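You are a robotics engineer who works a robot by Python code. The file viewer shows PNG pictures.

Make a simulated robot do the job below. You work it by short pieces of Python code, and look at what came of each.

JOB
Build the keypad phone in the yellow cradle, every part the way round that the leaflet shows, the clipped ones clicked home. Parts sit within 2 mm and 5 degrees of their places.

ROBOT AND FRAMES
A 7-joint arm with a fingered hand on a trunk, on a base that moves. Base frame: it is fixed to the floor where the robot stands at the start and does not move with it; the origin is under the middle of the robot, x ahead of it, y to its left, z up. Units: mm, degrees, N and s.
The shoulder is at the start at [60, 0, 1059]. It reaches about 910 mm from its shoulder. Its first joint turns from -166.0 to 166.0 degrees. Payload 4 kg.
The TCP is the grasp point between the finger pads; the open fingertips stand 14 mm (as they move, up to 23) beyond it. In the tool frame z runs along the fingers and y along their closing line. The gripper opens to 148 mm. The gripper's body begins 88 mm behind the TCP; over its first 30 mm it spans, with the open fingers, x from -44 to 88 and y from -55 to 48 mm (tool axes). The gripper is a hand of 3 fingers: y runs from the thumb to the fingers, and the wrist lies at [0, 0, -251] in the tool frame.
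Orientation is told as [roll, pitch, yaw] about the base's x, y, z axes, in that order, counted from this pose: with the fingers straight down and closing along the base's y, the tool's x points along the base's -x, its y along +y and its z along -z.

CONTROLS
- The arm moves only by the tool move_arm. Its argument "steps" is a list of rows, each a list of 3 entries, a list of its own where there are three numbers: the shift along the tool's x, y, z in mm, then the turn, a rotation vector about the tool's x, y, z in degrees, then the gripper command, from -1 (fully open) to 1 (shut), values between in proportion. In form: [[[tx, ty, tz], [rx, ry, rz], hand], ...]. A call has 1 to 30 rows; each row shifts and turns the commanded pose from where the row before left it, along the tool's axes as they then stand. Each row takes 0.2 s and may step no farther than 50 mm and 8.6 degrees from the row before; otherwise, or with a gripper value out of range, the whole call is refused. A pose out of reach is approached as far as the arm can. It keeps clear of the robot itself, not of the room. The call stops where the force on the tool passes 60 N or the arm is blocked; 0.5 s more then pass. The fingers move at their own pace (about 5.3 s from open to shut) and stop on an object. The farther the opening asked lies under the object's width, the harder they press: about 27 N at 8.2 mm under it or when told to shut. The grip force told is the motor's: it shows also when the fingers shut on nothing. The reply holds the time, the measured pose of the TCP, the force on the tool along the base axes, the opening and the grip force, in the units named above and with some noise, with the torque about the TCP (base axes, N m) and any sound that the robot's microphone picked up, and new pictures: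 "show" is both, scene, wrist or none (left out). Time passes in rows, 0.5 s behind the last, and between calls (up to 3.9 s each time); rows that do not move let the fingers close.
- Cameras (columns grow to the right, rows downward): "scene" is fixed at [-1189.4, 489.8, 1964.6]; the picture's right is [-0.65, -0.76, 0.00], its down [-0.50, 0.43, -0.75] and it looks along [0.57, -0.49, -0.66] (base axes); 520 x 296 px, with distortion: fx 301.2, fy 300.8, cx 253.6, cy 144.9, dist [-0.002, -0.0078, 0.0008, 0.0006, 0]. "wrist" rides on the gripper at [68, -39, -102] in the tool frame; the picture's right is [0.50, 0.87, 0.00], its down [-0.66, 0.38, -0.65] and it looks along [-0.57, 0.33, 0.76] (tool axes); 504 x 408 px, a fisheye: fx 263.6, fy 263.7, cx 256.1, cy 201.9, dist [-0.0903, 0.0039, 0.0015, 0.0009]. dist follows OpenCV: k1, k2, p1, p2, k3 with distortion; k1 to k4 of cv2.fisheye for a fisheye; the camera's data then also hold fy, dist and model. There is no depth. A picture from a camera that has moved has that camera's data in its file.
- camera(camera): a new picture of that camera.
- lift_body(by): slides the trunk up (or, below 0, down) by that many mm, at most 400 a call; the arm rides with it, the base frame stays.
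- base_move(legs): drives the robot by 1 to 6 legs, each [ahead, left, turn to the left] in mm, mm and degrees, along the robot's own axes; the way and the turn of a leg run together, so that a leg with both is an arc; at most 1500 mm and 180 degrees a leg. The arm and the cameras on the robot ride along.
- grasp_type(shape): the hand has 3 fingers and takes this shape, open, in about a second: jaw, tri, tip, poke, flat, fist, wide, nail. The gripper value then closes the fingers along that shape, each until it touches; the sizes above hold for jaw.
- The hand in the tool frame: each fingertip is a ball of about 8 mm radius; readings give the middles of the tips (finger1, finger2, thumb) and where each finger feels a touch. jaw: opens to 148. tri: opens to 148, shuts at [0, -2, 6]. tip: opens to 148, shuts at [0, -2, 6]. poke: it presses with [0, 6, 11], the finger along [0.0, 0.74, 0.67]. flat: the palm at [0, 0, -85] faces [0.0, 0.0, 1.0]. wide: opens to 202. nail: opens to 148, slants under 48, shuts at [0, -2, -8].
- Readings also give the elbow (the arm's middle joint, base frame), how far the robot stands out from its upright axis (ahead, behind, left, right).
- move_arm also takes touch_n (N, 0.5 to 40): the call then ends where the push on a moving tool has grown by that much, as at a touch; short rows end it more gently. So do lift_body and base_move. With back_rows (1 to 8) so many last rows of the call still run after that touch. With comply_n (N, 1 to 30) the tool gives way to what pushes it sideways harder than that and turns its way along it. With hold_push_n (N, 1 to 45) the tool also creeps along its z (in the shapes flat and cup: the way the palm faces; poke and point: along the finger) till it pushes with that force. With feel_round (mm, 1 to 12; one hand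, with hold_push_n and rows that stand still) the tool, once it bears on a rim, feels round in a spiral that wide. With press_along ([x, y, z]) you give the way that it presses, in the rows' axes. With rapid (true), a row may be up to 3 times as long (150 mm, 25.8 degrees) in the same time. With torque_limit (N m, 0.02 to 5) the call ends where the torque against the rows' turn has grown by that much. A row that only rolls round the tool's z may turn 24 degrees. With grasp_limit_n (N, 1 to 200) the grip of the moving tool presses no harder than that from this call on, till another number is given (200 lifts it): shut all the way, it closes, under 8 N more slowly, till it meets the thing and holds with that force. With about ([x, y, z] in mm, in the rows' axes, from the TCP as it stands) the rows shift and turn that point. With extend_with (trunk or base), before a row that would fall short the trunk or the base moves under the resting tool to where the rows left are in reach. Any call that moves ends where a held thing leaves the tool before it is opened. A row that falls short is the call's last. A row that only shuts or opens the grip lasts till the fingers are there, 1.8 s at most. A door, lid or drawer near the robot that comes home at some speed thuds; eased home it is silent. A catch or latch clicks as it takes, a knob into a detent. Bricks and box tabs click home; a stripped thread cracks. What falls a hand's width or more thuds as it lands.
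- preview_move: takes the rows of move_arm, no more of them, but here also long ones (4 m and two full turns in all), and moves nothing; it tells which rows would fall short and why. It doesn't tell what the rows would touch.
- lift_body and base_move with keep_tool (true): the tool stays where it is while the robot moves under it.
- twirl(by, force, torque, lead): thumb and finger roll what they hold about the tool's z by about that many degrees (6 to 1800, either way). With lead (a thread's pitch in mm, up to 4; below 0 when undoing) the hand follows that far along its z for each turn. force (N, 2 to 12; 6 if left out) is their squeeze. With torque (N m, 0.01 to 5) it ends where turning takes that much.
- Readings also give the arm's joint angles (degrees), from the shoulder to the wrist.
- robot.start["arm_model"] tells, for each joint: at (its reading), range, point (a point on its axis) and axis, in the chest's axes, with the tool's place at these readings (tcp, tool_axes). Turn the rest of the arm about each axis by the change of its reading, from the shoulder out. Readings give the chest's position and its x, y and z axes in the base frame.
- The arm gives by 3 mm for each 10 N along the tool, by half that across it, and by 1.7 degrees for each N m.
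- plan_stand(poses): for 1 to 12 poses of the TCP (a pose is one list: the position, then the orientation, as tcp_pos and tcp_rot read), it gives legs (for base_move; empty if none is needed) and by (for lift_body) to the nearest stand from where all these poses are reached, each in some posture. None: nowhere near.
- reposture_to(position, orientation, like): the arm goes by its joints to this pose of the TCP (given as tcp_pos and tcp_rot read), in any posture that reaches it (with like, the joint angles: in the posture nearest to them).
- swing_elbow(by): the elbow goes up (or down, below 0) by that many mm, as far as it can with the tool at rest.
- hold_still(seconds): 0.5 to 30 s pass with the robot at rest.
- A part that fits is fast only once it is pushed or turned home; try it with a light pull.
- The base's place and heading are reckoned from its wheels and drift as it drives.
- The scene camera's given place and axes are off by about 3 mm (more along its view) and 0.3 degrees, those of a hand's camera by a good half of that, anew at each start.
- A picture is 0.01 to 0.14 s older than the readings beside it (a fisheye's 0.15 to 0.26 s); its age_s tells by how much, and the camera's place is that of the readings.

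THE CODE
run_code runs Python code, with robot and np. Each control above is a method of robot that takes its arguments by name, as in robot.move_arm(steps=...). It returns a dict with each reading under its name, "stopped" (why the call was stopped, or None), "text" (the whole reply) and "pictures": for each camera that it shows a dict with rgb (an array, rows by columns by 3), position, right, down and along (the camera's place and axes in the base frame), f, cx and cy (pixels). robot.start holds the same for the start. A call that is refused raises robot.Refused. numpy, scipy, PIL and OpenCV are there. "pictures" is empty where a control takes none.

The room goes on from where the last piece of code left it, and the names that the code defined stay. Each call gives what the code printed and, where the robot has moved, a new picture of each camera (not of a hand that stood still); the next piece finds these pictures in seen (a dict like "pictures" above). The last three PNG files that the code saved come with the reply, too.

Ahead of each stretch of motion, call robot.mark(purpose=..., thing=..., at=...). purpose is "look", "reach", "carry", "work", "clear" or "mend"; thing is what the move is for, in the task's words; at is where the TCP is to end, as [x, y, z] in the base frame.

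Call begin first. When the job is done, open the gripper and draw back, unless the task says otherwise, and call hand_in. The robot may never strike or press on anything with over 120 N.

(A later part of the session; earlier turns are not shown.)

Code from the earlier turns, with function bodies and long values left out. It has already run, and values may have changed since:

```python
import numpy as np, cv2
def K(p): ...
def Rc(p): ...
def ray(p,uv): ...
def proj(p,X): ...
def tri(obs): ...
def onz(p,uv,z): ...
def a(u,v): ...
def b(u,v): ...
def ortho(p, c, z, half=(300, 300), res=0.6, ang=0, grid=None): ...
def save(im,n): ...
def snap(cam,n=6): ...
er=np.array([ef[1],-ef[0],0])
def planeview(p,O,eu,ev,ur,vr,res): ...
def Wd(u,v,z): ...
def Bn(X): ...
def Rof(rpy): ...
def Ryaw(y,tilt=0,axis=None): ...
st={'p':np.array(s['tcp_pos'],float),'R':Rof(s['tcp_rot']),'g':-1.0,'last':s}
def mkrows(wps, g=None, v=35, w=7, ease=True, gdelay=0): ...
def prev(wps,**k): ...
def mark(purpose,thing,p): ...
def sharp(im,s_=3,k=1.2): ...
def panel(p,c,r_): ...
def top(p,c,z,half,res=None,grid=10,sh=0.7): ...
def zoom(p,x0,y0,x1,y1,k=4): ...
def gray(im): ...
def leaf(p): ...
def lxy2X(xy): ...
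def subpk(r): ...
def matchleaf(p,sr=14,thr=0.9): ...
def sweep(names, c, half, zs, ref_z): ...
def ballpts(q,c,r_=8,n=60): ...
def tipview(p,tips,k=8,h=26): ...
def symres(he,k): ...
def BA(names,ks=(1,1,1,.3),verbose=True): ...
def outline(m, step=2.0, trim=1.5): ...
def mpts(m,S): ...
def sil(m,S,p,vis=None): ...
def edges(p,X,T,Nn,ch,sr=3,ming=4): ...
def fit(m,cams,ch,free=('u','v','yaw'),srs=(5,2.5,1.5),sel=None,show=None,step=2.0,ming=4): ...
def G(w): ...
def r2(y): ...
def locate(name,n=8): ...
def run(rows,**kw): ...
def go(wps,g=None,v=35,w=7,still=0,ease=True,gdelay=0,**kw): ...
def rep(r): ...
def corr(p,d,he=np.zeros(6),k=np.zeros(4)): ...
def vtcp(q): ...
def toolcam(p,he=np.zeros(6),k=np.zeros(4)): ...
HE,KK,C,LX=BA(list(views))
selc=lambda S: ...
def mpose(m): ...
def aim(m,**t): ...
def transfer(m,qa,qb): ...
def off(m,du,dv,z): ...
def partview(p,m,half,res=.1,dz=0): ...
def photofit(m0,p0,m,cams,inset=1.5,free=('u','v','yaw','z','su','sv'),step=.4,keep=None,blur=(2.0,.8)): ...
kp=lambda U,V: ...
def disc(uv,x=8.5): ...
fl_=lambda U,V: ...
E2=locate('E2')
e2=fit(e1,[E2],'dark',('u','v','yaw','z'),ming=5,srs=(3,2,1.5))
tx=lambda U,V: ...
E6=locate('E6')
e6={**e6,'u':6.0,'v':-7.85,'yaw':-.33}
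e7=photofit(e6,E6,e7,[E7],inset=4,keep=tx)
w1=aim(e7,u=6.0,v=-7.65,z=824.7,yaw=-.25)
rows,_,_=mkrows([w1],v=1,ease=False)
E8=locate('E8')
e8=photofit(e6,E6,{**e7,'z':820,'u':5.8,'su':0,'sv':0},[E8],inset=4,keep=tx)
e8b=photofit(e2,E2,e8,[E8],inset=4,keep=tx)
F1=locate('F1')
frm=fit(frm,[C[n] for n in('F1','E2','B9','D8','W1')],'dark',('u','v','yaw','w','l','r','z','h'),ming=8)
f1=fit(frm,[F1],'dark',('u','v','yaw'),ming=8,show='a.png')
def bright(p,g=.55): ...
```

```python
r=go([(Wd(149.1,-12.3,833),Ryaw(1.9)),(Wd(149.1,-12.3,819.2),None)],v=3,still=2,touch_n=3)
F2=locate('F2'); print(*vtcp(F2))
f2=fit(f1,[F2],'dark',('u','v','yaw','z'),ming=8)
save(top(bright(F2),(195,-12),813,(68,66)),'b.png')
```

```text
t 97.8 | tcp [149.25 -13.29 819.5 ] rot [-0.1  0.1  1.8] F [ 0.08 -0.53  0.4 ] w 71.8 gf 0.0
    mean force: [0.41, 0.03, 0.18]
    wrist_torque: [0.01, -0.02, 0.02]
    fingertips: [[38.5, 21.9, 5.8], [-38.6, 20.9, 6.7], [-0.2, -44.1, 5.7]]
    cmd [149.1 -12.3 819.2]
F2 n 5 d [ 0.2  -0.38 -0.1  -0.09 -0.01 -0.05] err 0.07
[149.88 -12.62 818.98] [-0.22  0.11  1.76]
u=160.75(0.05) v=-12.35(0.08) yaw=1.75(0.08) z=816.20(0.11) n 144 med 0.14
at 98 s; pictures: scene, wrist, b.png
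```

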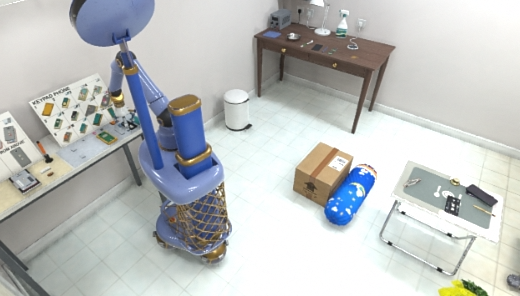

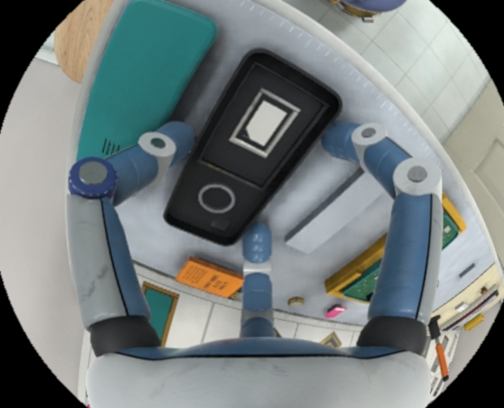

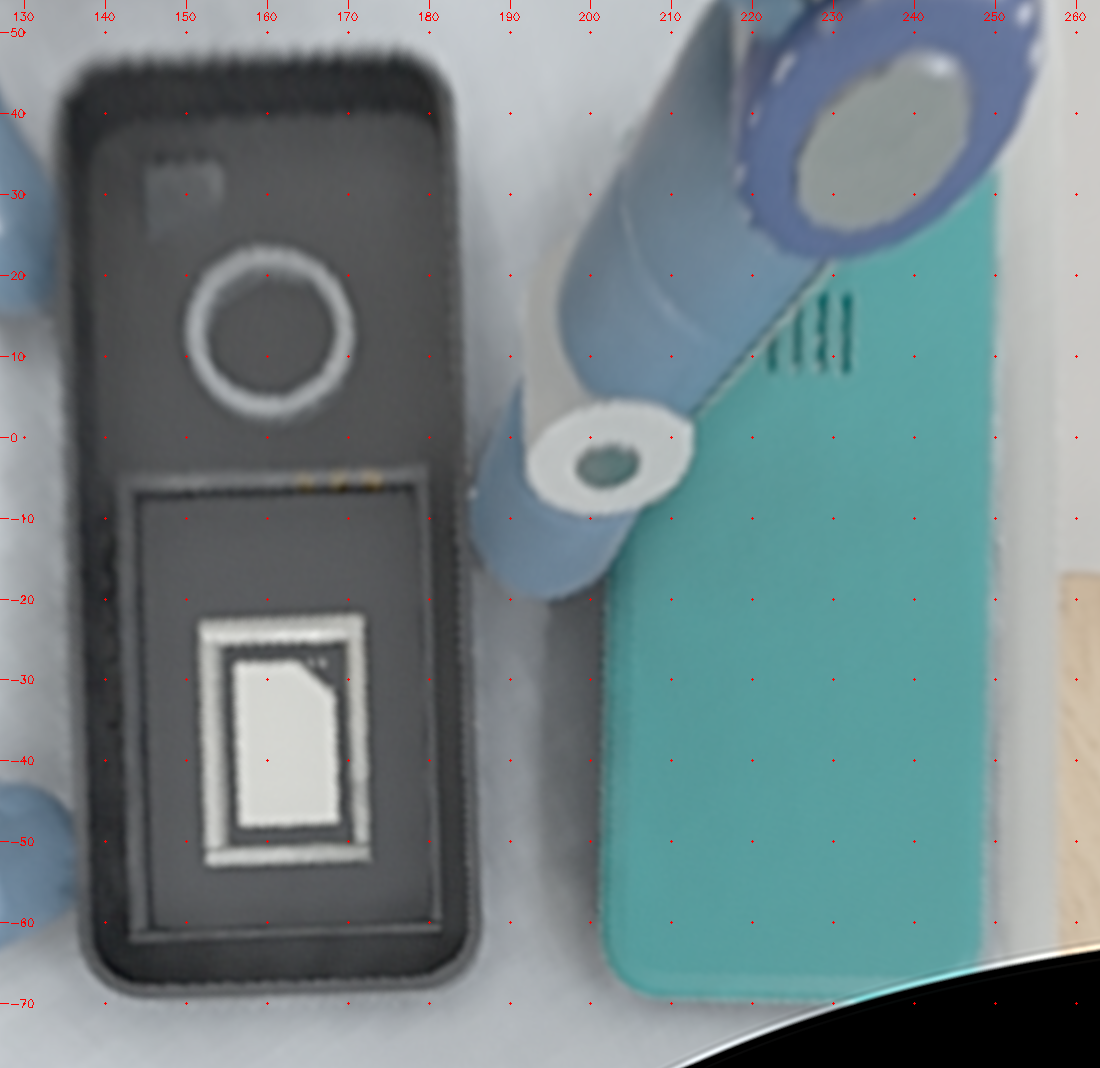

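```python
r=go([(st['p'],None)],g=G(48),still=2,grasp_limit_n=6)
F3=locate('F3'); print(*vtcp(F3))
f3=photofit(f2,F2,f2,[F3],inset=8,keep=lambda U,V:V<40)
mark('carry','frame',Wd(-4,-7.4,836))
r=go([(st['p']+[0,0,14],None)],v=5,still=2)
F4=locate('F4'); print(*vtcp(F4)); f4=transfer(f3,F3,F4)
f4=photofit(f2,F2,f4,[F4],inset=8,keep=lambda U,V:V<38)
f4e=fit(f4,[F4],'dark',('u','v','yaw','z','su','sv'),ming=8)
```

```text
t 99.1 | tcp [149.27 -13.19 819.5 ] rot [-0.1  0.1  1.8] F [-0.8  -0.33 -0.9 ] w 61.7 gf 6.2
    mean force: [-0.1, -0.01, 0.23]
    wrist_torque: [0.0, 0.0, -0.01]
    fingertips: [[30.8, 18.7, 5.1], [-31.1, 18.5, 5.1], [0.6, -39.6, 5.9]]
    touch: [[31.3, 12.5, 4.9], [-31.0, 13.2, 5.0], [-1.1, -35.4, 5.7]]
    cmd [149.1 -12.3 819.2]
F3 n 5 d [ 0.2  -0.36 -0.04 -0.1  -0.03 -0.04] err 0.05
[149.87 -12.55 819.02] [-0.22  0.09  1.76]
photo u=159.77 v=-12.15 yaw=1.65 z=816.47 su=-0.39 sv=-0.10 rms 0.12
t 100.4 | tcp [149.77 -11.05 833.3 ] rot [-0.1  0.1  1.8] F [ 0.2  -0.46  0.3 ] w 61.4 gf 6.3
    mean force: [0.14, -0.14, -0.25]
    wrist_torque: [0.02, 0.01, 0.0]
    fingertips: [[29.7, 19.1, 5.1], [-30.6, 18.8, 4.5], [0.6, -39.6, 5.9]]
    touch: [[29.8, 13.6, 5.4], [-29.1, 13.7, 4.6], [0.3, -34.6, 5.8]]
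    cmd [149.1 -12.3 833.2]
F4 n 10 d [-0.08 -0.14  0.27 -0.03 -0.05  0.01] err 0.08
[149.74 -12.17 833.28] [-0.21  0.12  1.82]
held {'u': 159.63, 'v': -11.76, 'z': 830.72, 'yaw': 1.71, 'su': -0.41, 'sv': -0.13}
photo u=159.59 v=-11.94 yaw=1.86 z=831.04 su=0.10 sv=-0.38 rms 0.24
u=159.42(0.05) v=-11.89(0.08) yaw=1.89(0.09) z=831.17(0.21) su=1.07(0.46) sv=-0.55(0.22) n 157 med 0.13
at 100 s; pictures: scene, wrist
```

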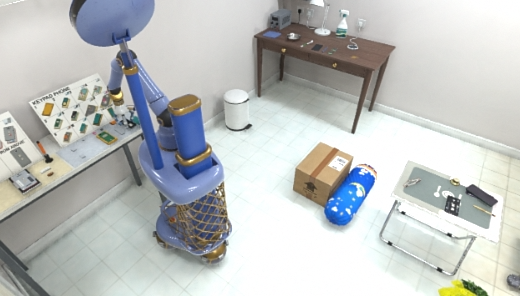

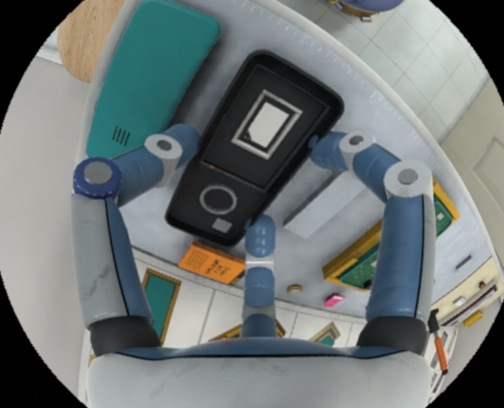

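```python
SU,SV,SY=5.4,-7.5,-0.15
f4={**f4,'u':159.55,'v':-11.9,'z':831.0,'yaw':1.85,'su':0.2,'sv':-.35}
w1=aim(f4,u=145,z=846,su=0,sv=0); w2=aim(f4,u=18,v=SV,yaw=SY,z=847,su=0,sv=0); w3=aim(f4,u=SU,v=SV,yaw=SY,z=841,su=0,sv=0)
r=go([w1,w2,w3],v=20,still=3)
F5=locate('F5'); print(*vtcp(F5)); f5=transfer(f4,F4,F5)
fk=lambda U,V:V<38
f5=photofit(f4,F4,f5,[F5],inset=8,keep=fk)
save(np.hstack([top(F5,(6,-8),z,(42,72),res=.13) for z in (816.4,821.3)]),'b.png')
```

```text
t 103.1 | tcp [ -6.41  -8.86 843.6 ] rot [ 0.3 -0.3 -0.3] F [-0.29  0.07 -0.2 ] w 61.0 gf 6.0
    mean force: [-0.09, 0.25, 0.06]
    wrist_torque: [0.0, 0.01, -0.01]
    fingertips: [[30.2, 19.3, 6.4], [-30.6, 18.8, 4.5], [0.3, -41.5, 6.0]]
    touch: [[30.2, 13.3, 5.9], [-31.0, 13.3, 5.2], [-0.1, -34.9, 6.4]]
    cmd [ -5.05  -7.55 843.23]
F5 n 35 d [ 0.2   0.4  -0.14  0.01  0.06  0.17] err 0.1
[ -6.01  -7.68 843.12] [ 0.32 -0.34 -0.27]
held {'u': 3.79, 'v': -7.75, 'z': 840.76, 'yaw': -0.24, 'su': -0.34, 'sv': 0.1}
photo u=4.39 v=-7.76 yaw=-0.16 z=840.46 su=-0.20 sv=0.19 rms 0.19
at 103 s; pictures: scene, wrist, b.png
```

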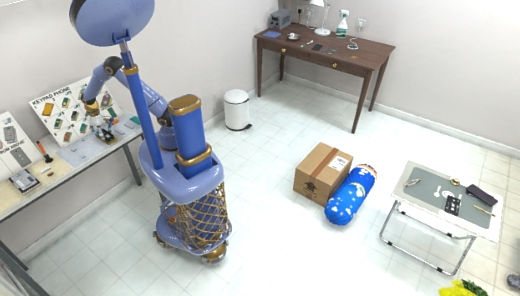

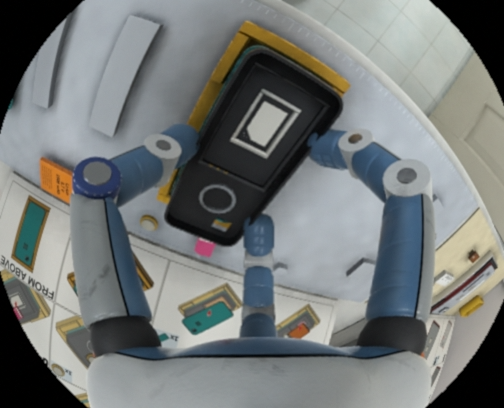

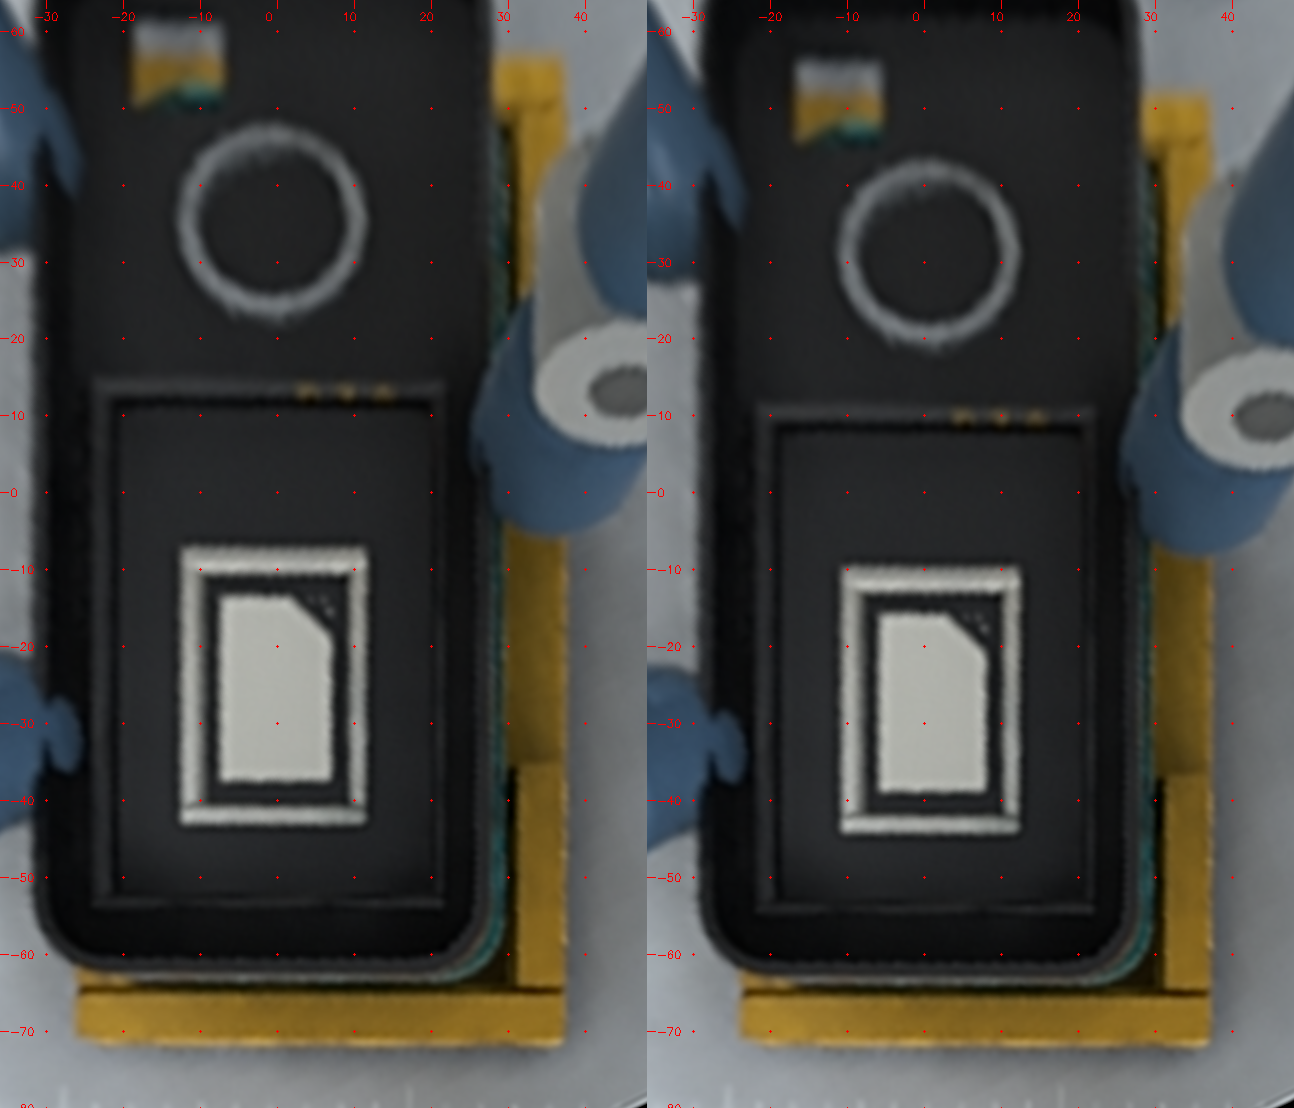

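```python
w1=aim(f5,u=5.2,v=SV,z=838,yaw=SY,su=0,sv=0); w2=aim(f5,u=5.2,v=SV,z=829,yaw=SY,su=0,sv=0)
mark('carry','frame',w2[0])
r=go([w1,w2],v=1.0,ease=False,touch_n=2.5,still=2)
F6=locate('F6'); print(*vtcp(F6)); f6=transfer(f5,F5,F6)
f6=photofit(f4,F4,f6,[F6],inset=8,keep=fk)
save(np.hstack([top(bright(F6,.7),(6,-8),z,(42,72),res=.13) for z in (821.3,f6['z'])]),'b.png')
```

```text
t 106.1 | tcp [ -5.29  -7.59 831.8 ] rot [ 0.2  0.  -0.4] F [-0.82 -0.42  0.2 ] w 61.0 gf 6.4
    mean force: [-0.02, -0.09, 0.1]
    wrist_torque: [0.0, 0.02, -0.02]
    fingertips: [[30.2, 19.3, 6.4], [-30.6, 18.8, 4.5], [0.3, -41.5, 6.0]]
    touch: [[30.1, 13.1, 5.3], [-29.9, 13.1, 5.0], [-0.3, -35.8, 6.6]]
    cmd [ -4.25  -7.28 831.74]
F6 n 28 d [ 0.33  0.61 -0.22  0.07  0.04  0.08] err 0.09
[ -4.77  -7.01 831.94] [ 0.07  0.09 -0.22]
held {'u': 5.64, 'v': -7.1, 'z': 829.33, 'yaw': -0.11, 'su': 0.05, 'sv': -0.24}
photo u=5.66 v=-7.11 yaw=-0.04 z=829.35 su=0.10 sv=-0.31 rms 0.37
at 106 s; pictures: scene, wrist, b.png
```

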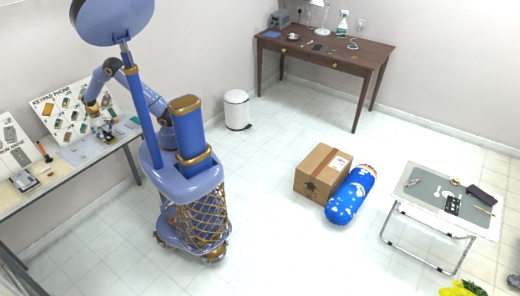

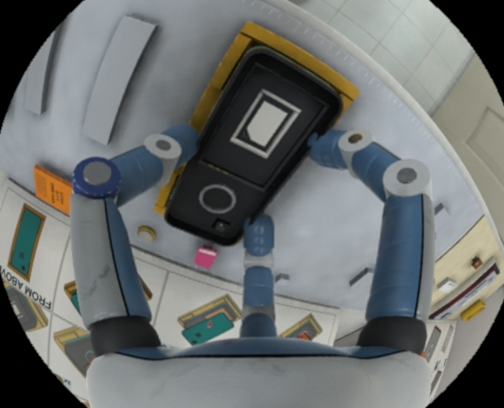

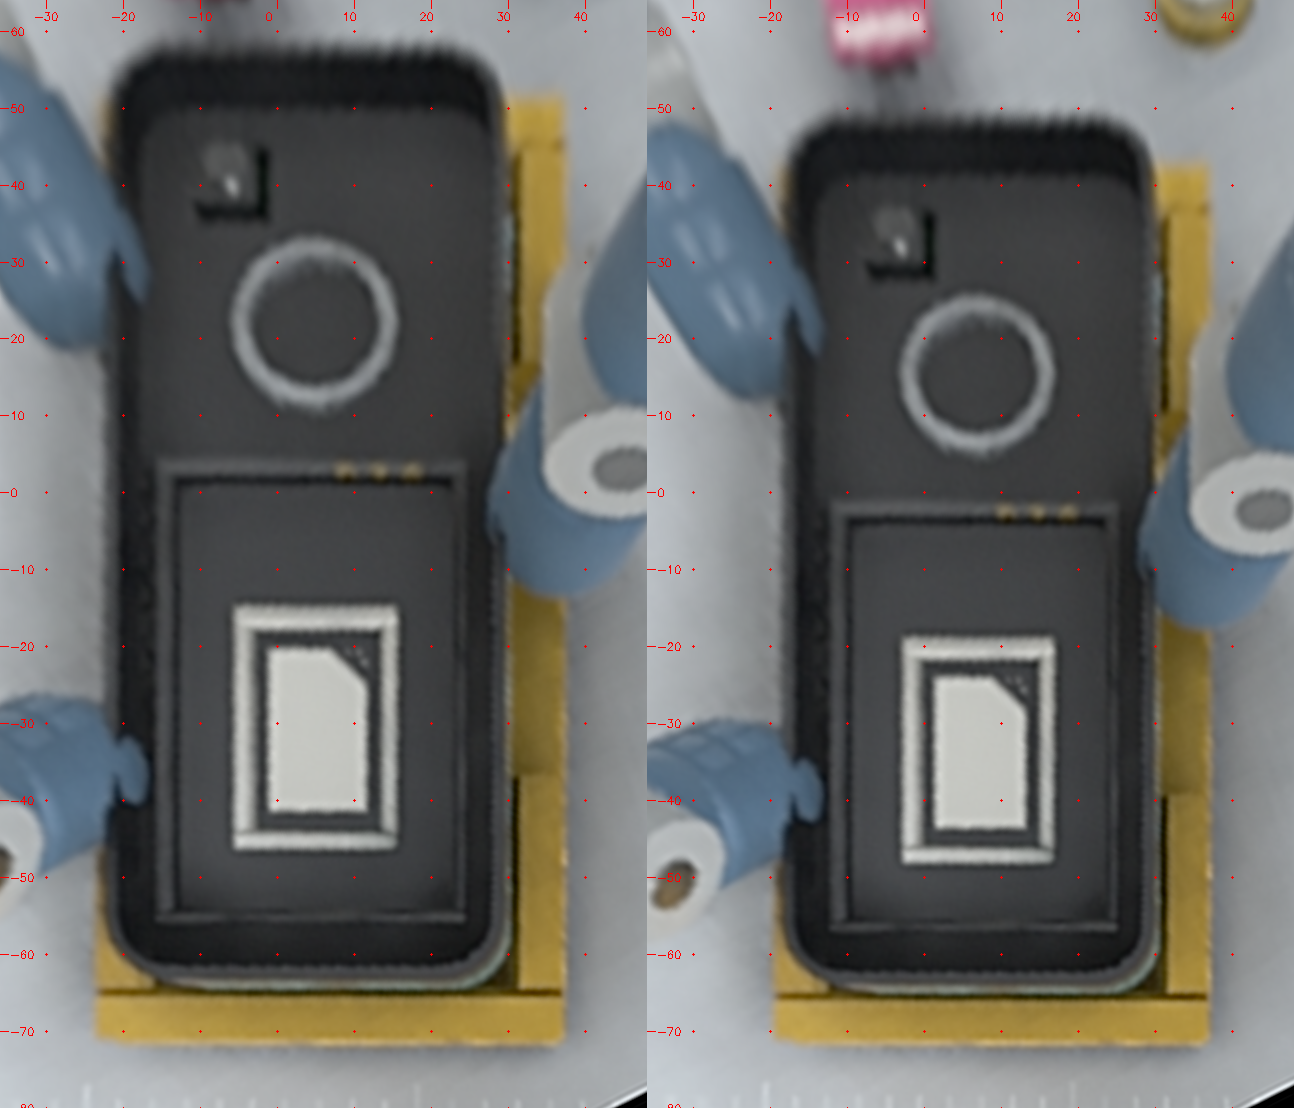

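```python
w1=aim(f6,u=5.45,v=-7.45,z=829,yaw=-.1); w2=aim(f6,u=5.45,v=-7.45,z=825.5,yaw=-.1)
r=go([w1,w2],v=.6,ease=False,touch_n=2,still=2)
F7=locate('F7'); print(*vtcp(F7)); f7=transfer(f6,F6,F7)
f7=photofit(f4,F4,f7,[F7],inset=8,keep=fk)
save(np.hstack([top(bright(F7,.7),(6,-8),z,(42,72),res=.13) for z in (821.3,f7['z'])]),'b.png')
```

```text
t 107.3 | tcp [ -5.09  -7.63 831.3 ] rot [ 0.2 -0.1 -0.4] F [0.12 0.49 0.5 ] w 60.2 gf 6.1
    wrist_torque: [0.03, -0.08, 0.03]
    fingertips: [[28.6, 17.7, 4.8], [-29.3, 19.2, 5.4], [1.3, -39.5, 6.2]]
    touch: [[28.0, 12.3, 5.6], [-29.0, 13.4, 7.1], [0.4, -35.0, 6.8]]
    stopped in row 3: the force on the tool changed by as much as was asked; the commanded pose now lies on the row's line, as far along as the tool got
    cmd [ -4.46  -7.61 831.3 ]
F7 n 28 d [ 0.34  0.2   0.01  0.11  0.03 -0.01] err 0.09
[ -4.56  -6.98 831.33] [ 0.1  -0.04 -0.19]
held {'u': 5.86, 'v': -7.08, 'z': 828.73, 'yaw': -0.02, 'su': 0.08, 'sv': -0.18}
photo u=5.30 v=-7.61 yaw=0.48 z=828.98 su=-0.32 sv=-0.25 rms 0.37
at 107 s; pictures: scene, wrist, b.png
```

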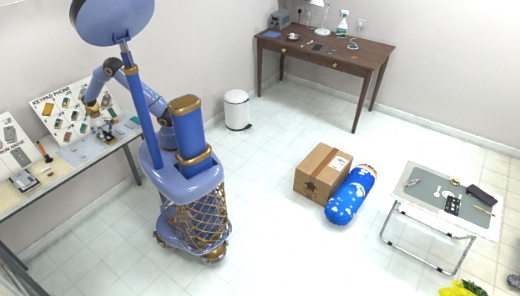

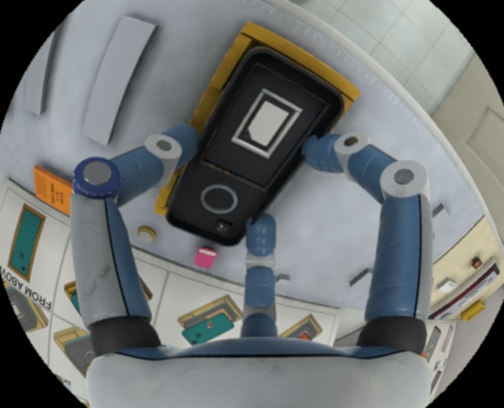

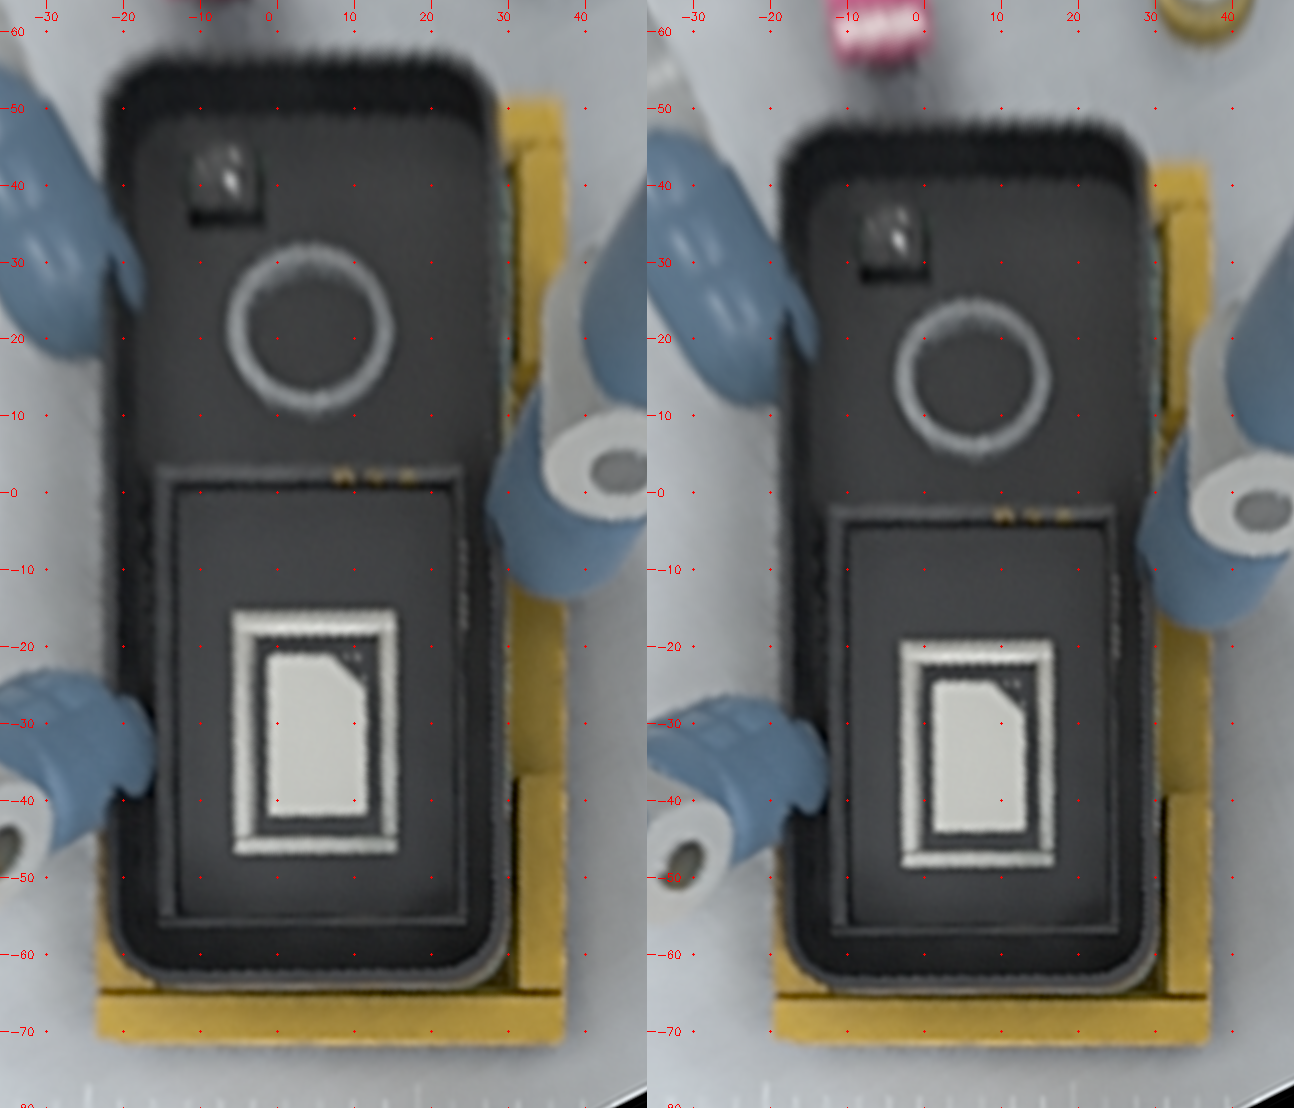

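```python
w1=aim(f7,u=5.4,v=-7.5,z=829.1,yaw=-.1)
mark('clear','frame',w1[0])
rows,_,_=mkrows([w1],v=1,ease=False)
r=run(rows+[[[0,0,0],[0,0,0],st['g']]]*2+[[[0,0,0],[0,0,0],G(78)]]*2)
F8=locate('F8'); print(*vtcp(F8))
f8=photofit(f7,F7,f7,[F8],inset=8,keep=fk)
f8b=photofit(f2,F2,f8,[F8],inset=8,keep=fk)
save(np.hstack([top(bright(F8,.7),(6,-8),z,(42,72),res=.13) for z in (821.3,f8['z'])]),'b.png')
```

```text
t 109.3 | tcp [ -4.66  -7.12 832.4 ] rot [ 0.1  0.  -0.7] F [ 0.05 -0.22  0.8 ] w 79.0 gf 0.0
    mean force: [0.34, 0.49, 0.18]
    wrist_torque: [0.04, -0.01, -0.01]
    fingertips: [[40.9, 22.5, 6.0], [-40.9, 23.1, 6.5], [-0.6, -46.8, 5.7]]
    touch: [[44.3, 19.8, 15.0], [-43.4, 20.2, 14.8], -]
    cmd [ -4.36  -7.4  831.42]
F8 n 27 d [ 0.15  0.24  0.19  0.11 -0.02  0.03] err 0.09
[ -4.4   -7.27 832.25] [ 0.1   0.09 -0.76]
photo u=5.99 v=-6.87 yaw=-0.60 z=828.06 su=0.37 sv=-0.16 rms 0.15
photo u=6.01 v=-6.88 yaw=-0.59 z=828.07 su=-0.08 sv=-0.07 rms 0.22
at 109 s; pictures: scene, wrist, b.png
```

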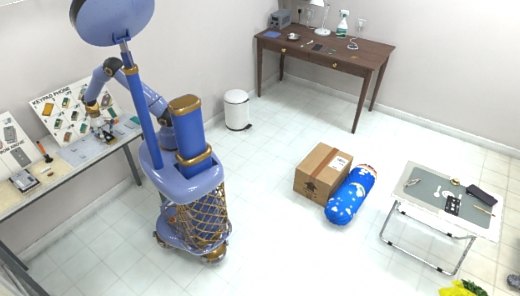

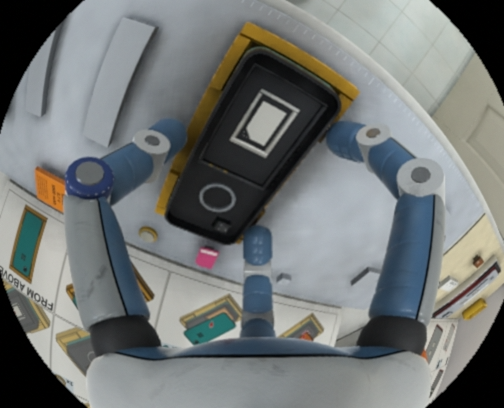

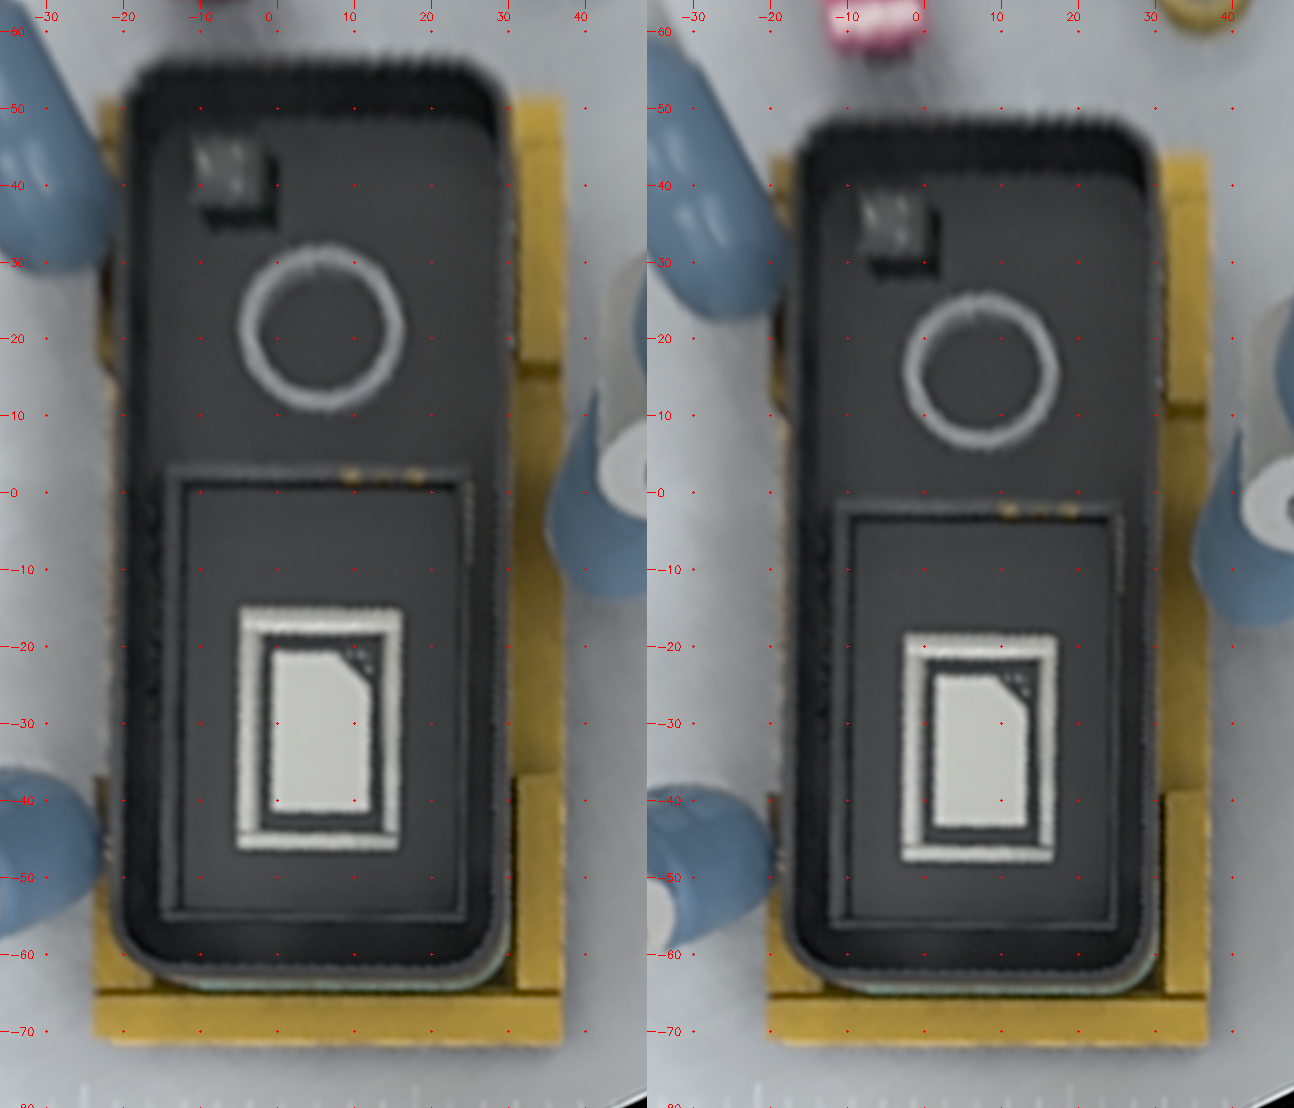

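```python
mark('work','frame',Wd(6,-8,837))
r=go([(Wd(-4,-7.5,849),None),(Wd(6.2,-8.5,849),Ryaw(-30)),(Wd(6.2,-8.5,846),None)],g=G(6),v=9,w=4,gdelay=2,still=2,grasp_limit_n=8)
r=go([(Wd(6.2,-8.5,834),None)],v=1.2,ease=False,touch_n=2,still=2)
F9=locate('F9'); print(*vtcp(F9))
fk2=lambda U,V:V<-14
f9=photofit(f8b,F8,f8b,[F9],inset=5,keep=fk2,free=('u','v','yaw','z'))
```

```text
t 112.0 | tcp [  6.25  -7.03 845.5 ] rot [  0.1   0.  -30.3] F [ 0.5   0.39 -0.1 ] w 6.4 gf 0.0
    mean force: [0.27, 0.27, 0.0]
    wrist_torque: [0.0, -0.01, -0.03]
    fingertips: [[10.2, 5.1, 5.6], [-9.6, 6.5, 6.2], [-0.4, -10.4, 6.7]]
    cmd [  6.2  -8.5 846. ]
t 114.3 | tcp [  5.59  -8.51 837.5 ] rot [  0.1   0.  -30.3] F [ 0.29  0.34 -1.1 ] w 5.1 gf 0.1
    wrist_torque: [0.03, 0.01, -0.02]
    fingertips: [[10.2, 5.1, 5.6], [-9.9, 4.2, 6.2], [-0.4, -10.4, 6.7]]
    heard: snap
    stopped in row 9: the force on the tool changed by as much as was asked; the commanded pose now lies on the row's line, as far along as the tool got
    cmd [  6.2  -8.5 837.5]
F9 n 12 d [-0.36  0.87  0.31  0.05 -0.03  0.16] err 0.13
[  5.01  -8.19 838.53] [  0.08  -0.06 -30.15]
photo u=4.59 v=-7.24 yaw=-0.11 z=826.75 rms 0.43
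at 114 s; pictures: scene, wrist
```

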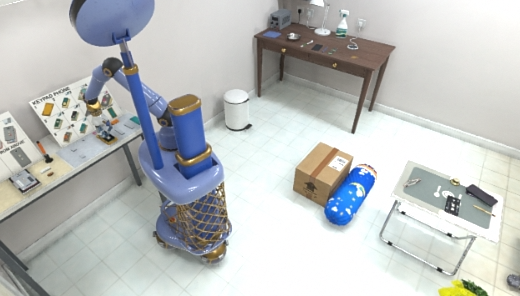

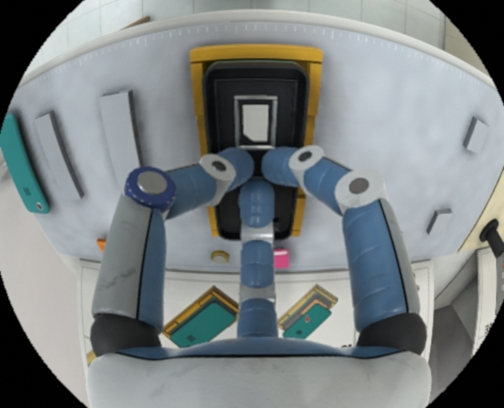

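```python
r=go([(Wd(6.2,-8.5,831.5),None)],v=1.0,ease=False,touch_n=12,still=2)
F10=locate('F10'); print(*vtcp(F10))
f10=photofit({**f9,'z':822},F9,{**f9,'z':822},[F10],inset=5,keep=fk2,free=('u','v','yaw','z'))
save(np.hstack([top(bright(p,.7),(6,-8),822,(42,72),res=.13) for p in (F9,F10)]),'b.png')
```

```text
t 116.1 | tcp [  5.98  -8.19 837.3 ] rot [  0.    0.  -30.3] F [ 1.53 -0.05 10.6 ] w 7.3 gf 0.1
    mean force: [-0.17, -0.91, 10.2]
    wrist_torque: [-0.06, 0.04, 0.0]
    fingertips: [[8.4, 5.7, 7.0], [-10.1, 5.2, 6.0], [-0.3, -10.2, 4.3]]
    touch: [-, [-6.5, 4.4, 11.8], [4.7, -11.5, 14.1]]
    cmd [  6.2  -8.5 831.5]
F10 n 12 d [ 0.04  0.21  0.79 -0.01 -0.16  0.01] err 0.12
[  5.68  -8.25 836.19] [  0.05  -0.21 -30.19]
photo u=4.39 v=-6.68 yaw=-0.19 z=820.95 rms 0.21
at 116 s; pictures: scene, wrist, b.png
```

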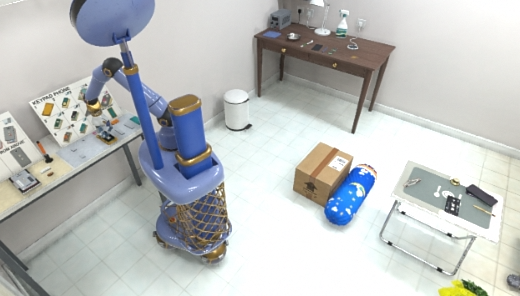

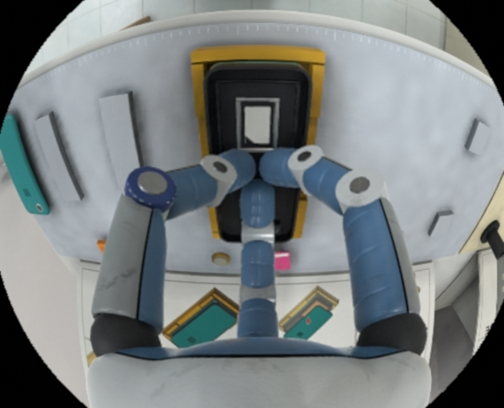

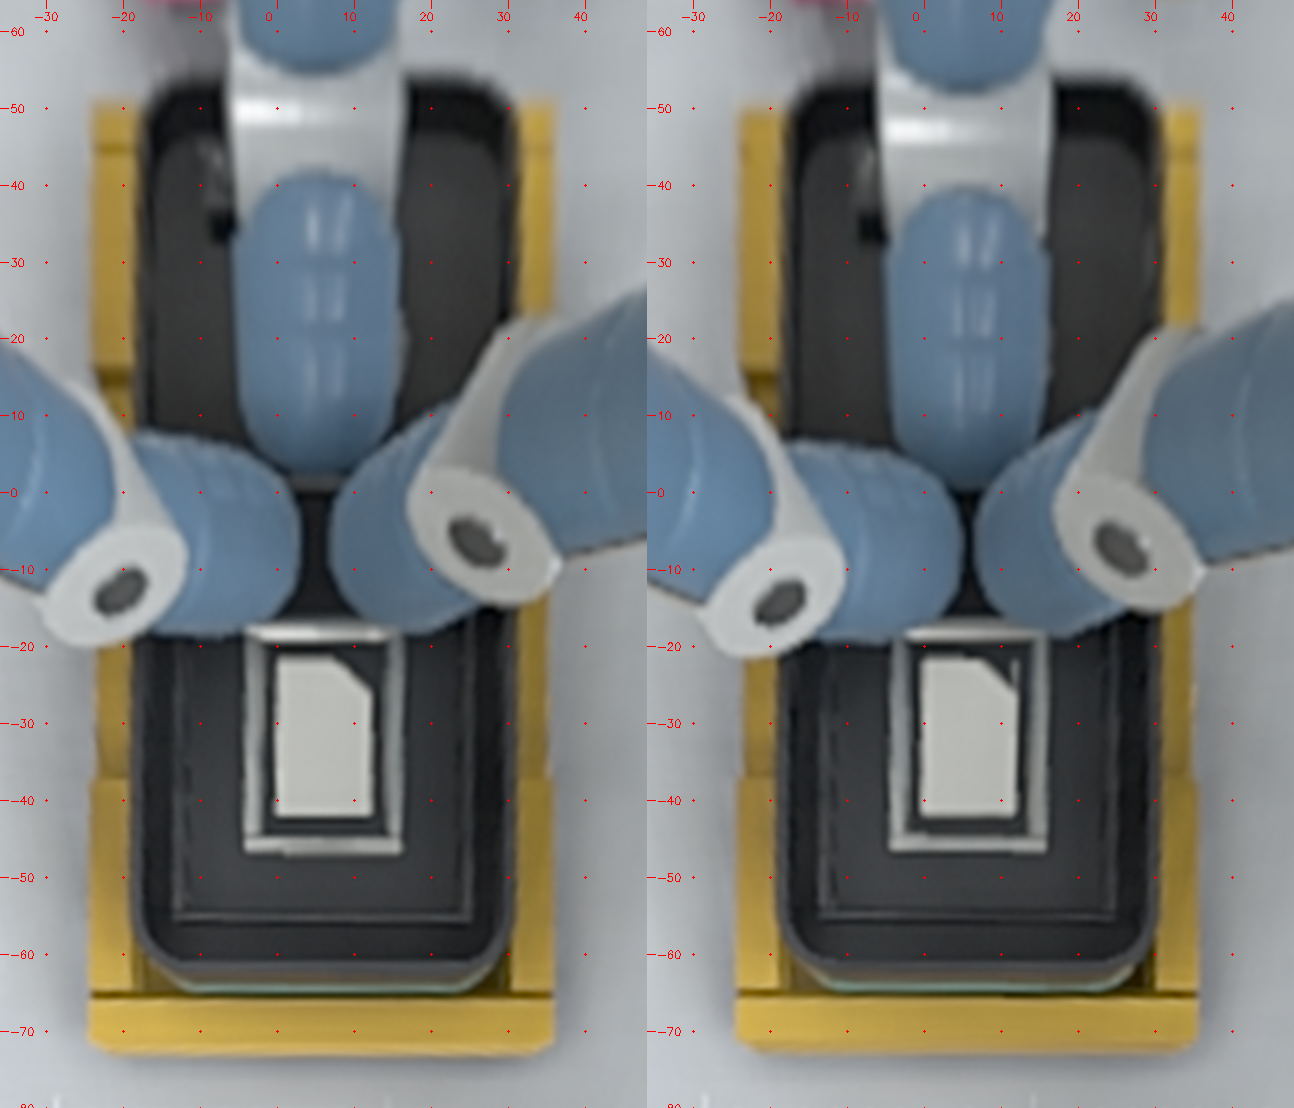

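```python
r=go([(Wd(6.2,-8.5,827.8),None)],v=1.0,ease=False,still=3)
F11=locate('F11'); print(*vtcp(F11))
f11=photofit({**f9,'z':822},F9,{**f9,'z':822},[F11],inset=5,keep=fk2,free=('u','v','yaw','z'))
r=go([(Wd(6.2,-8.5,838),None),(Wd(3,-8,850),Ryaw(-22))],g=G(76),gdelay=3,v=7,w=4,still=2,grasp_limit_n=8)
F12=locate('F12'); print(*vtcp(F12))
deck0={**f2,'z':f2['z']-5.5}
for n in('F8','F12'):
    dk=photofit(deck0,F2,{**f8b,'z':822.5},[C[n]],inset=8,keep=lambda U,V:V<14)
    fit({**f2,'u':dk['u'],'v':dk['v'],'yaw':dk['yaw'],'z':828,'h':0},[C[n]],'dark',('u','yaw','z'),sel=lambda S:(S[:,0]==1)|(S[:,0]==2)&(S[:,2]==0),ming=5,srs=(2,1.5))
save(np.hstack([top(bright(p,.7),(6,-8),822,(42,72),res=.13) for p in (F8,F12)]),'b.png')
```

```text
t 117.9 | tcp [  6.   -8.1 837.6] rot [ -0.1  -0.1 -30.3] F [ 0.64 -0.36 18.2 ] w 6.7 gf 0.1
    mean force: [0.03, -1.52, 18.41]
    wrist_torque: [-0.17, 0.13, 0.05]
    fingertips: [[10.2, 4.8, 5.1], [-10.1, 5.2, 6.0], [-0.3, -9.2, 6.8]]
    touch: [[10.9, 0.0, 14.2], [-7.5, 3.8, 12.9], [5.5, -11.1, 15.4]]
    cmd [  6.2  -8.5 827.8]
F11 n 12 d [ 0.03  0.19  1.5   0.03 -0.28 -0.  ] err 0.12
[  5.62  -8.07 835.99] [  0.03  -0.32 -30.2 ]
photo u=4.23 v=-6.42 yaw=-0.22 z=820.48 rms 0.21
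t 119.6 | tcp [  1.82  -7.52 850.8 ] rot [ -0.2   0.  -22.4] F [-0.2  -1.29 -0.5 ] w 75.0 gf 0.0
    mean force: [-0.04, 0.05, 0.23]
    wrist_torque: [0.01, -0.03, 0.0]
    fingertips: [[39.6, 23.1, 6.1], [-39.6, 22.2, 5.3], [-0.7, -45.8, 6.3]]
    cmd [  3.  -8. 850.]
F12 n 24 d [-0.27  0.14  0.54 -0.   -0.07  0.14] err 0.11
[  1.73  -7.59 851.46] [ -0.09  -0.17 -22.23]
photo u=5.95 v=-6.77 yaw=-0.70 z=822.40 su=-0.15 sv=0.26 rms 0.16
u=5.83(0.11) yaw=-0.89(0.21) z=827.62(0.14) n 57 med 0.18
photo u=6.04 v=-6.45 yaw=-0.64 z=820.42 su=0.56 sv=0.01 rms 0.20
u=6.04(0.07) yaw=-0.58(0.10) z=825.80(0.20) n 67 med 0.07
at 120 s; pictures: scene, wrist, b.png
```

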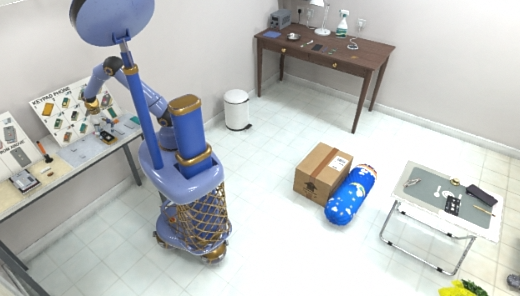

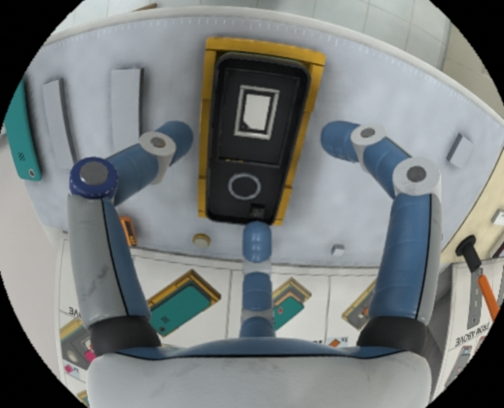

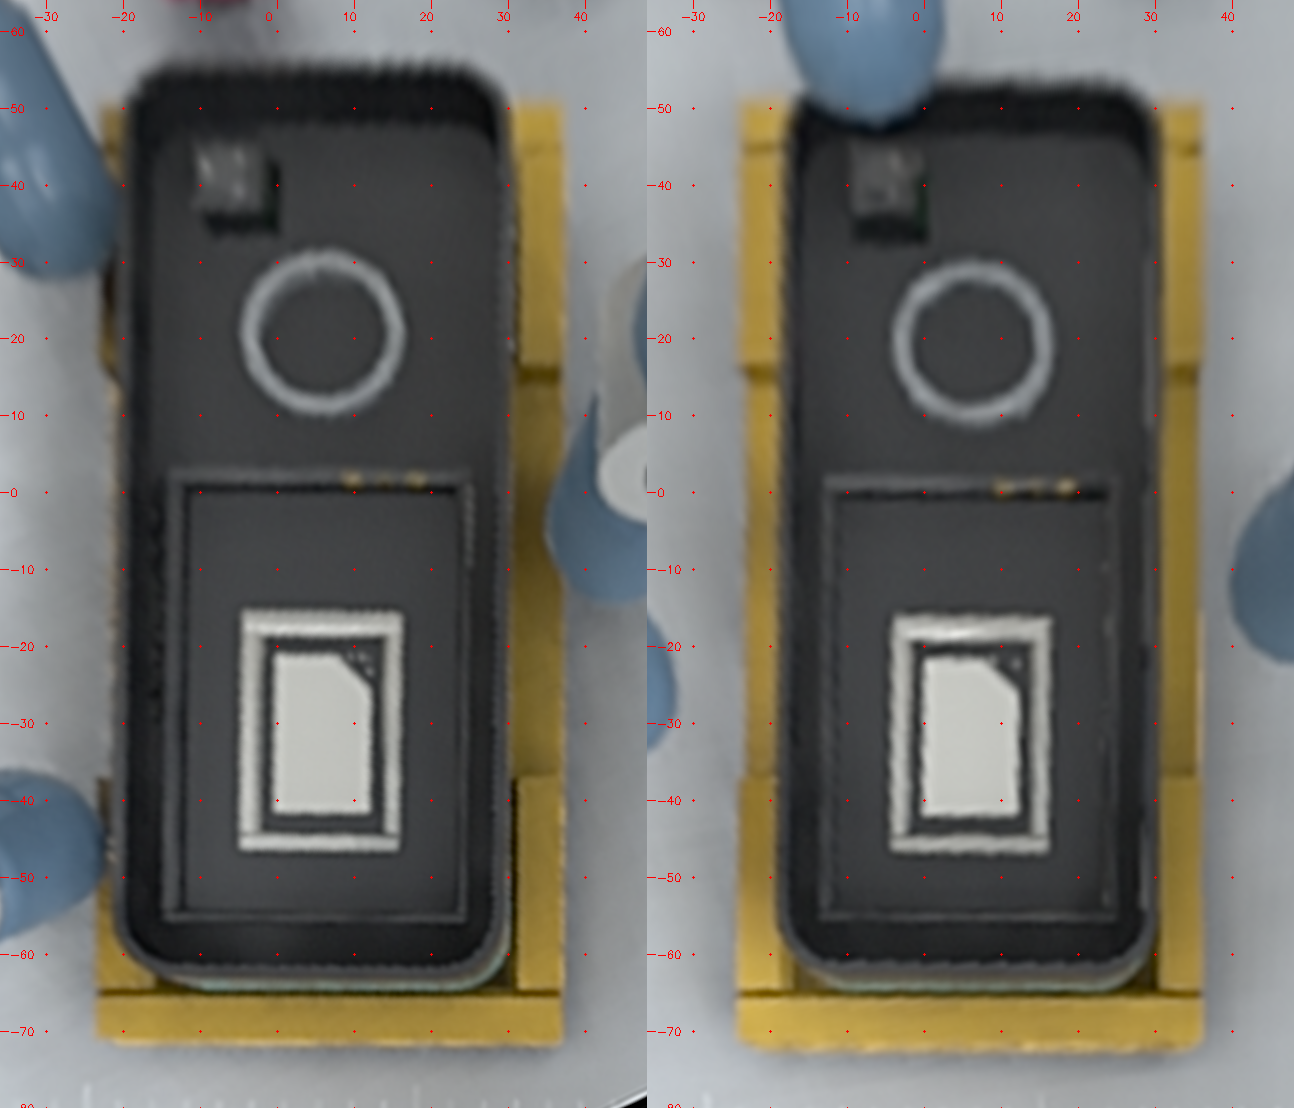

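```python
dk_in=dk
for nm,uv in(('open',(88,174)),('56',(103,175)),('10',(148,181)),('nail0',(133,177))): print(nm,disc(uv,10))
names=['F12','D10','E1','A2','L2','F5']
for z in (812,):
    save(np.vstack([np.hstack([top(C[n],(12,92),z,(42,26),res=.2,grid=10) for n in names[i:i+3]]) for i in(0,3)]+[np.hstack([top(C[n],(12,92),806,(42,26),res=.2,grid=10) for n in names[i:i+3]]) for i in(0,3)]),'a.png')
names=['F1','F2','F5','A1','E8','W1']
save(np.vstack([np.hstack([top(C[n],(127,88),815,(42,30),res=.2,grid=10) for n in names[i:i+3]]) for i in(0,3)]),'b.png')
save(np.hstack([zoom(C['D10'],195,220,305,265,11)]),'c.png')
```

```text
open [ 10.   -64.02 -49.83]
56 [ 10.   -59.39 -47.49]
10 [ 10.   -45.23 -41.67]
nail0 [ 10.   -50.28 -42.79]
at 120 s; pictures: a.png, b.png, c.png
```

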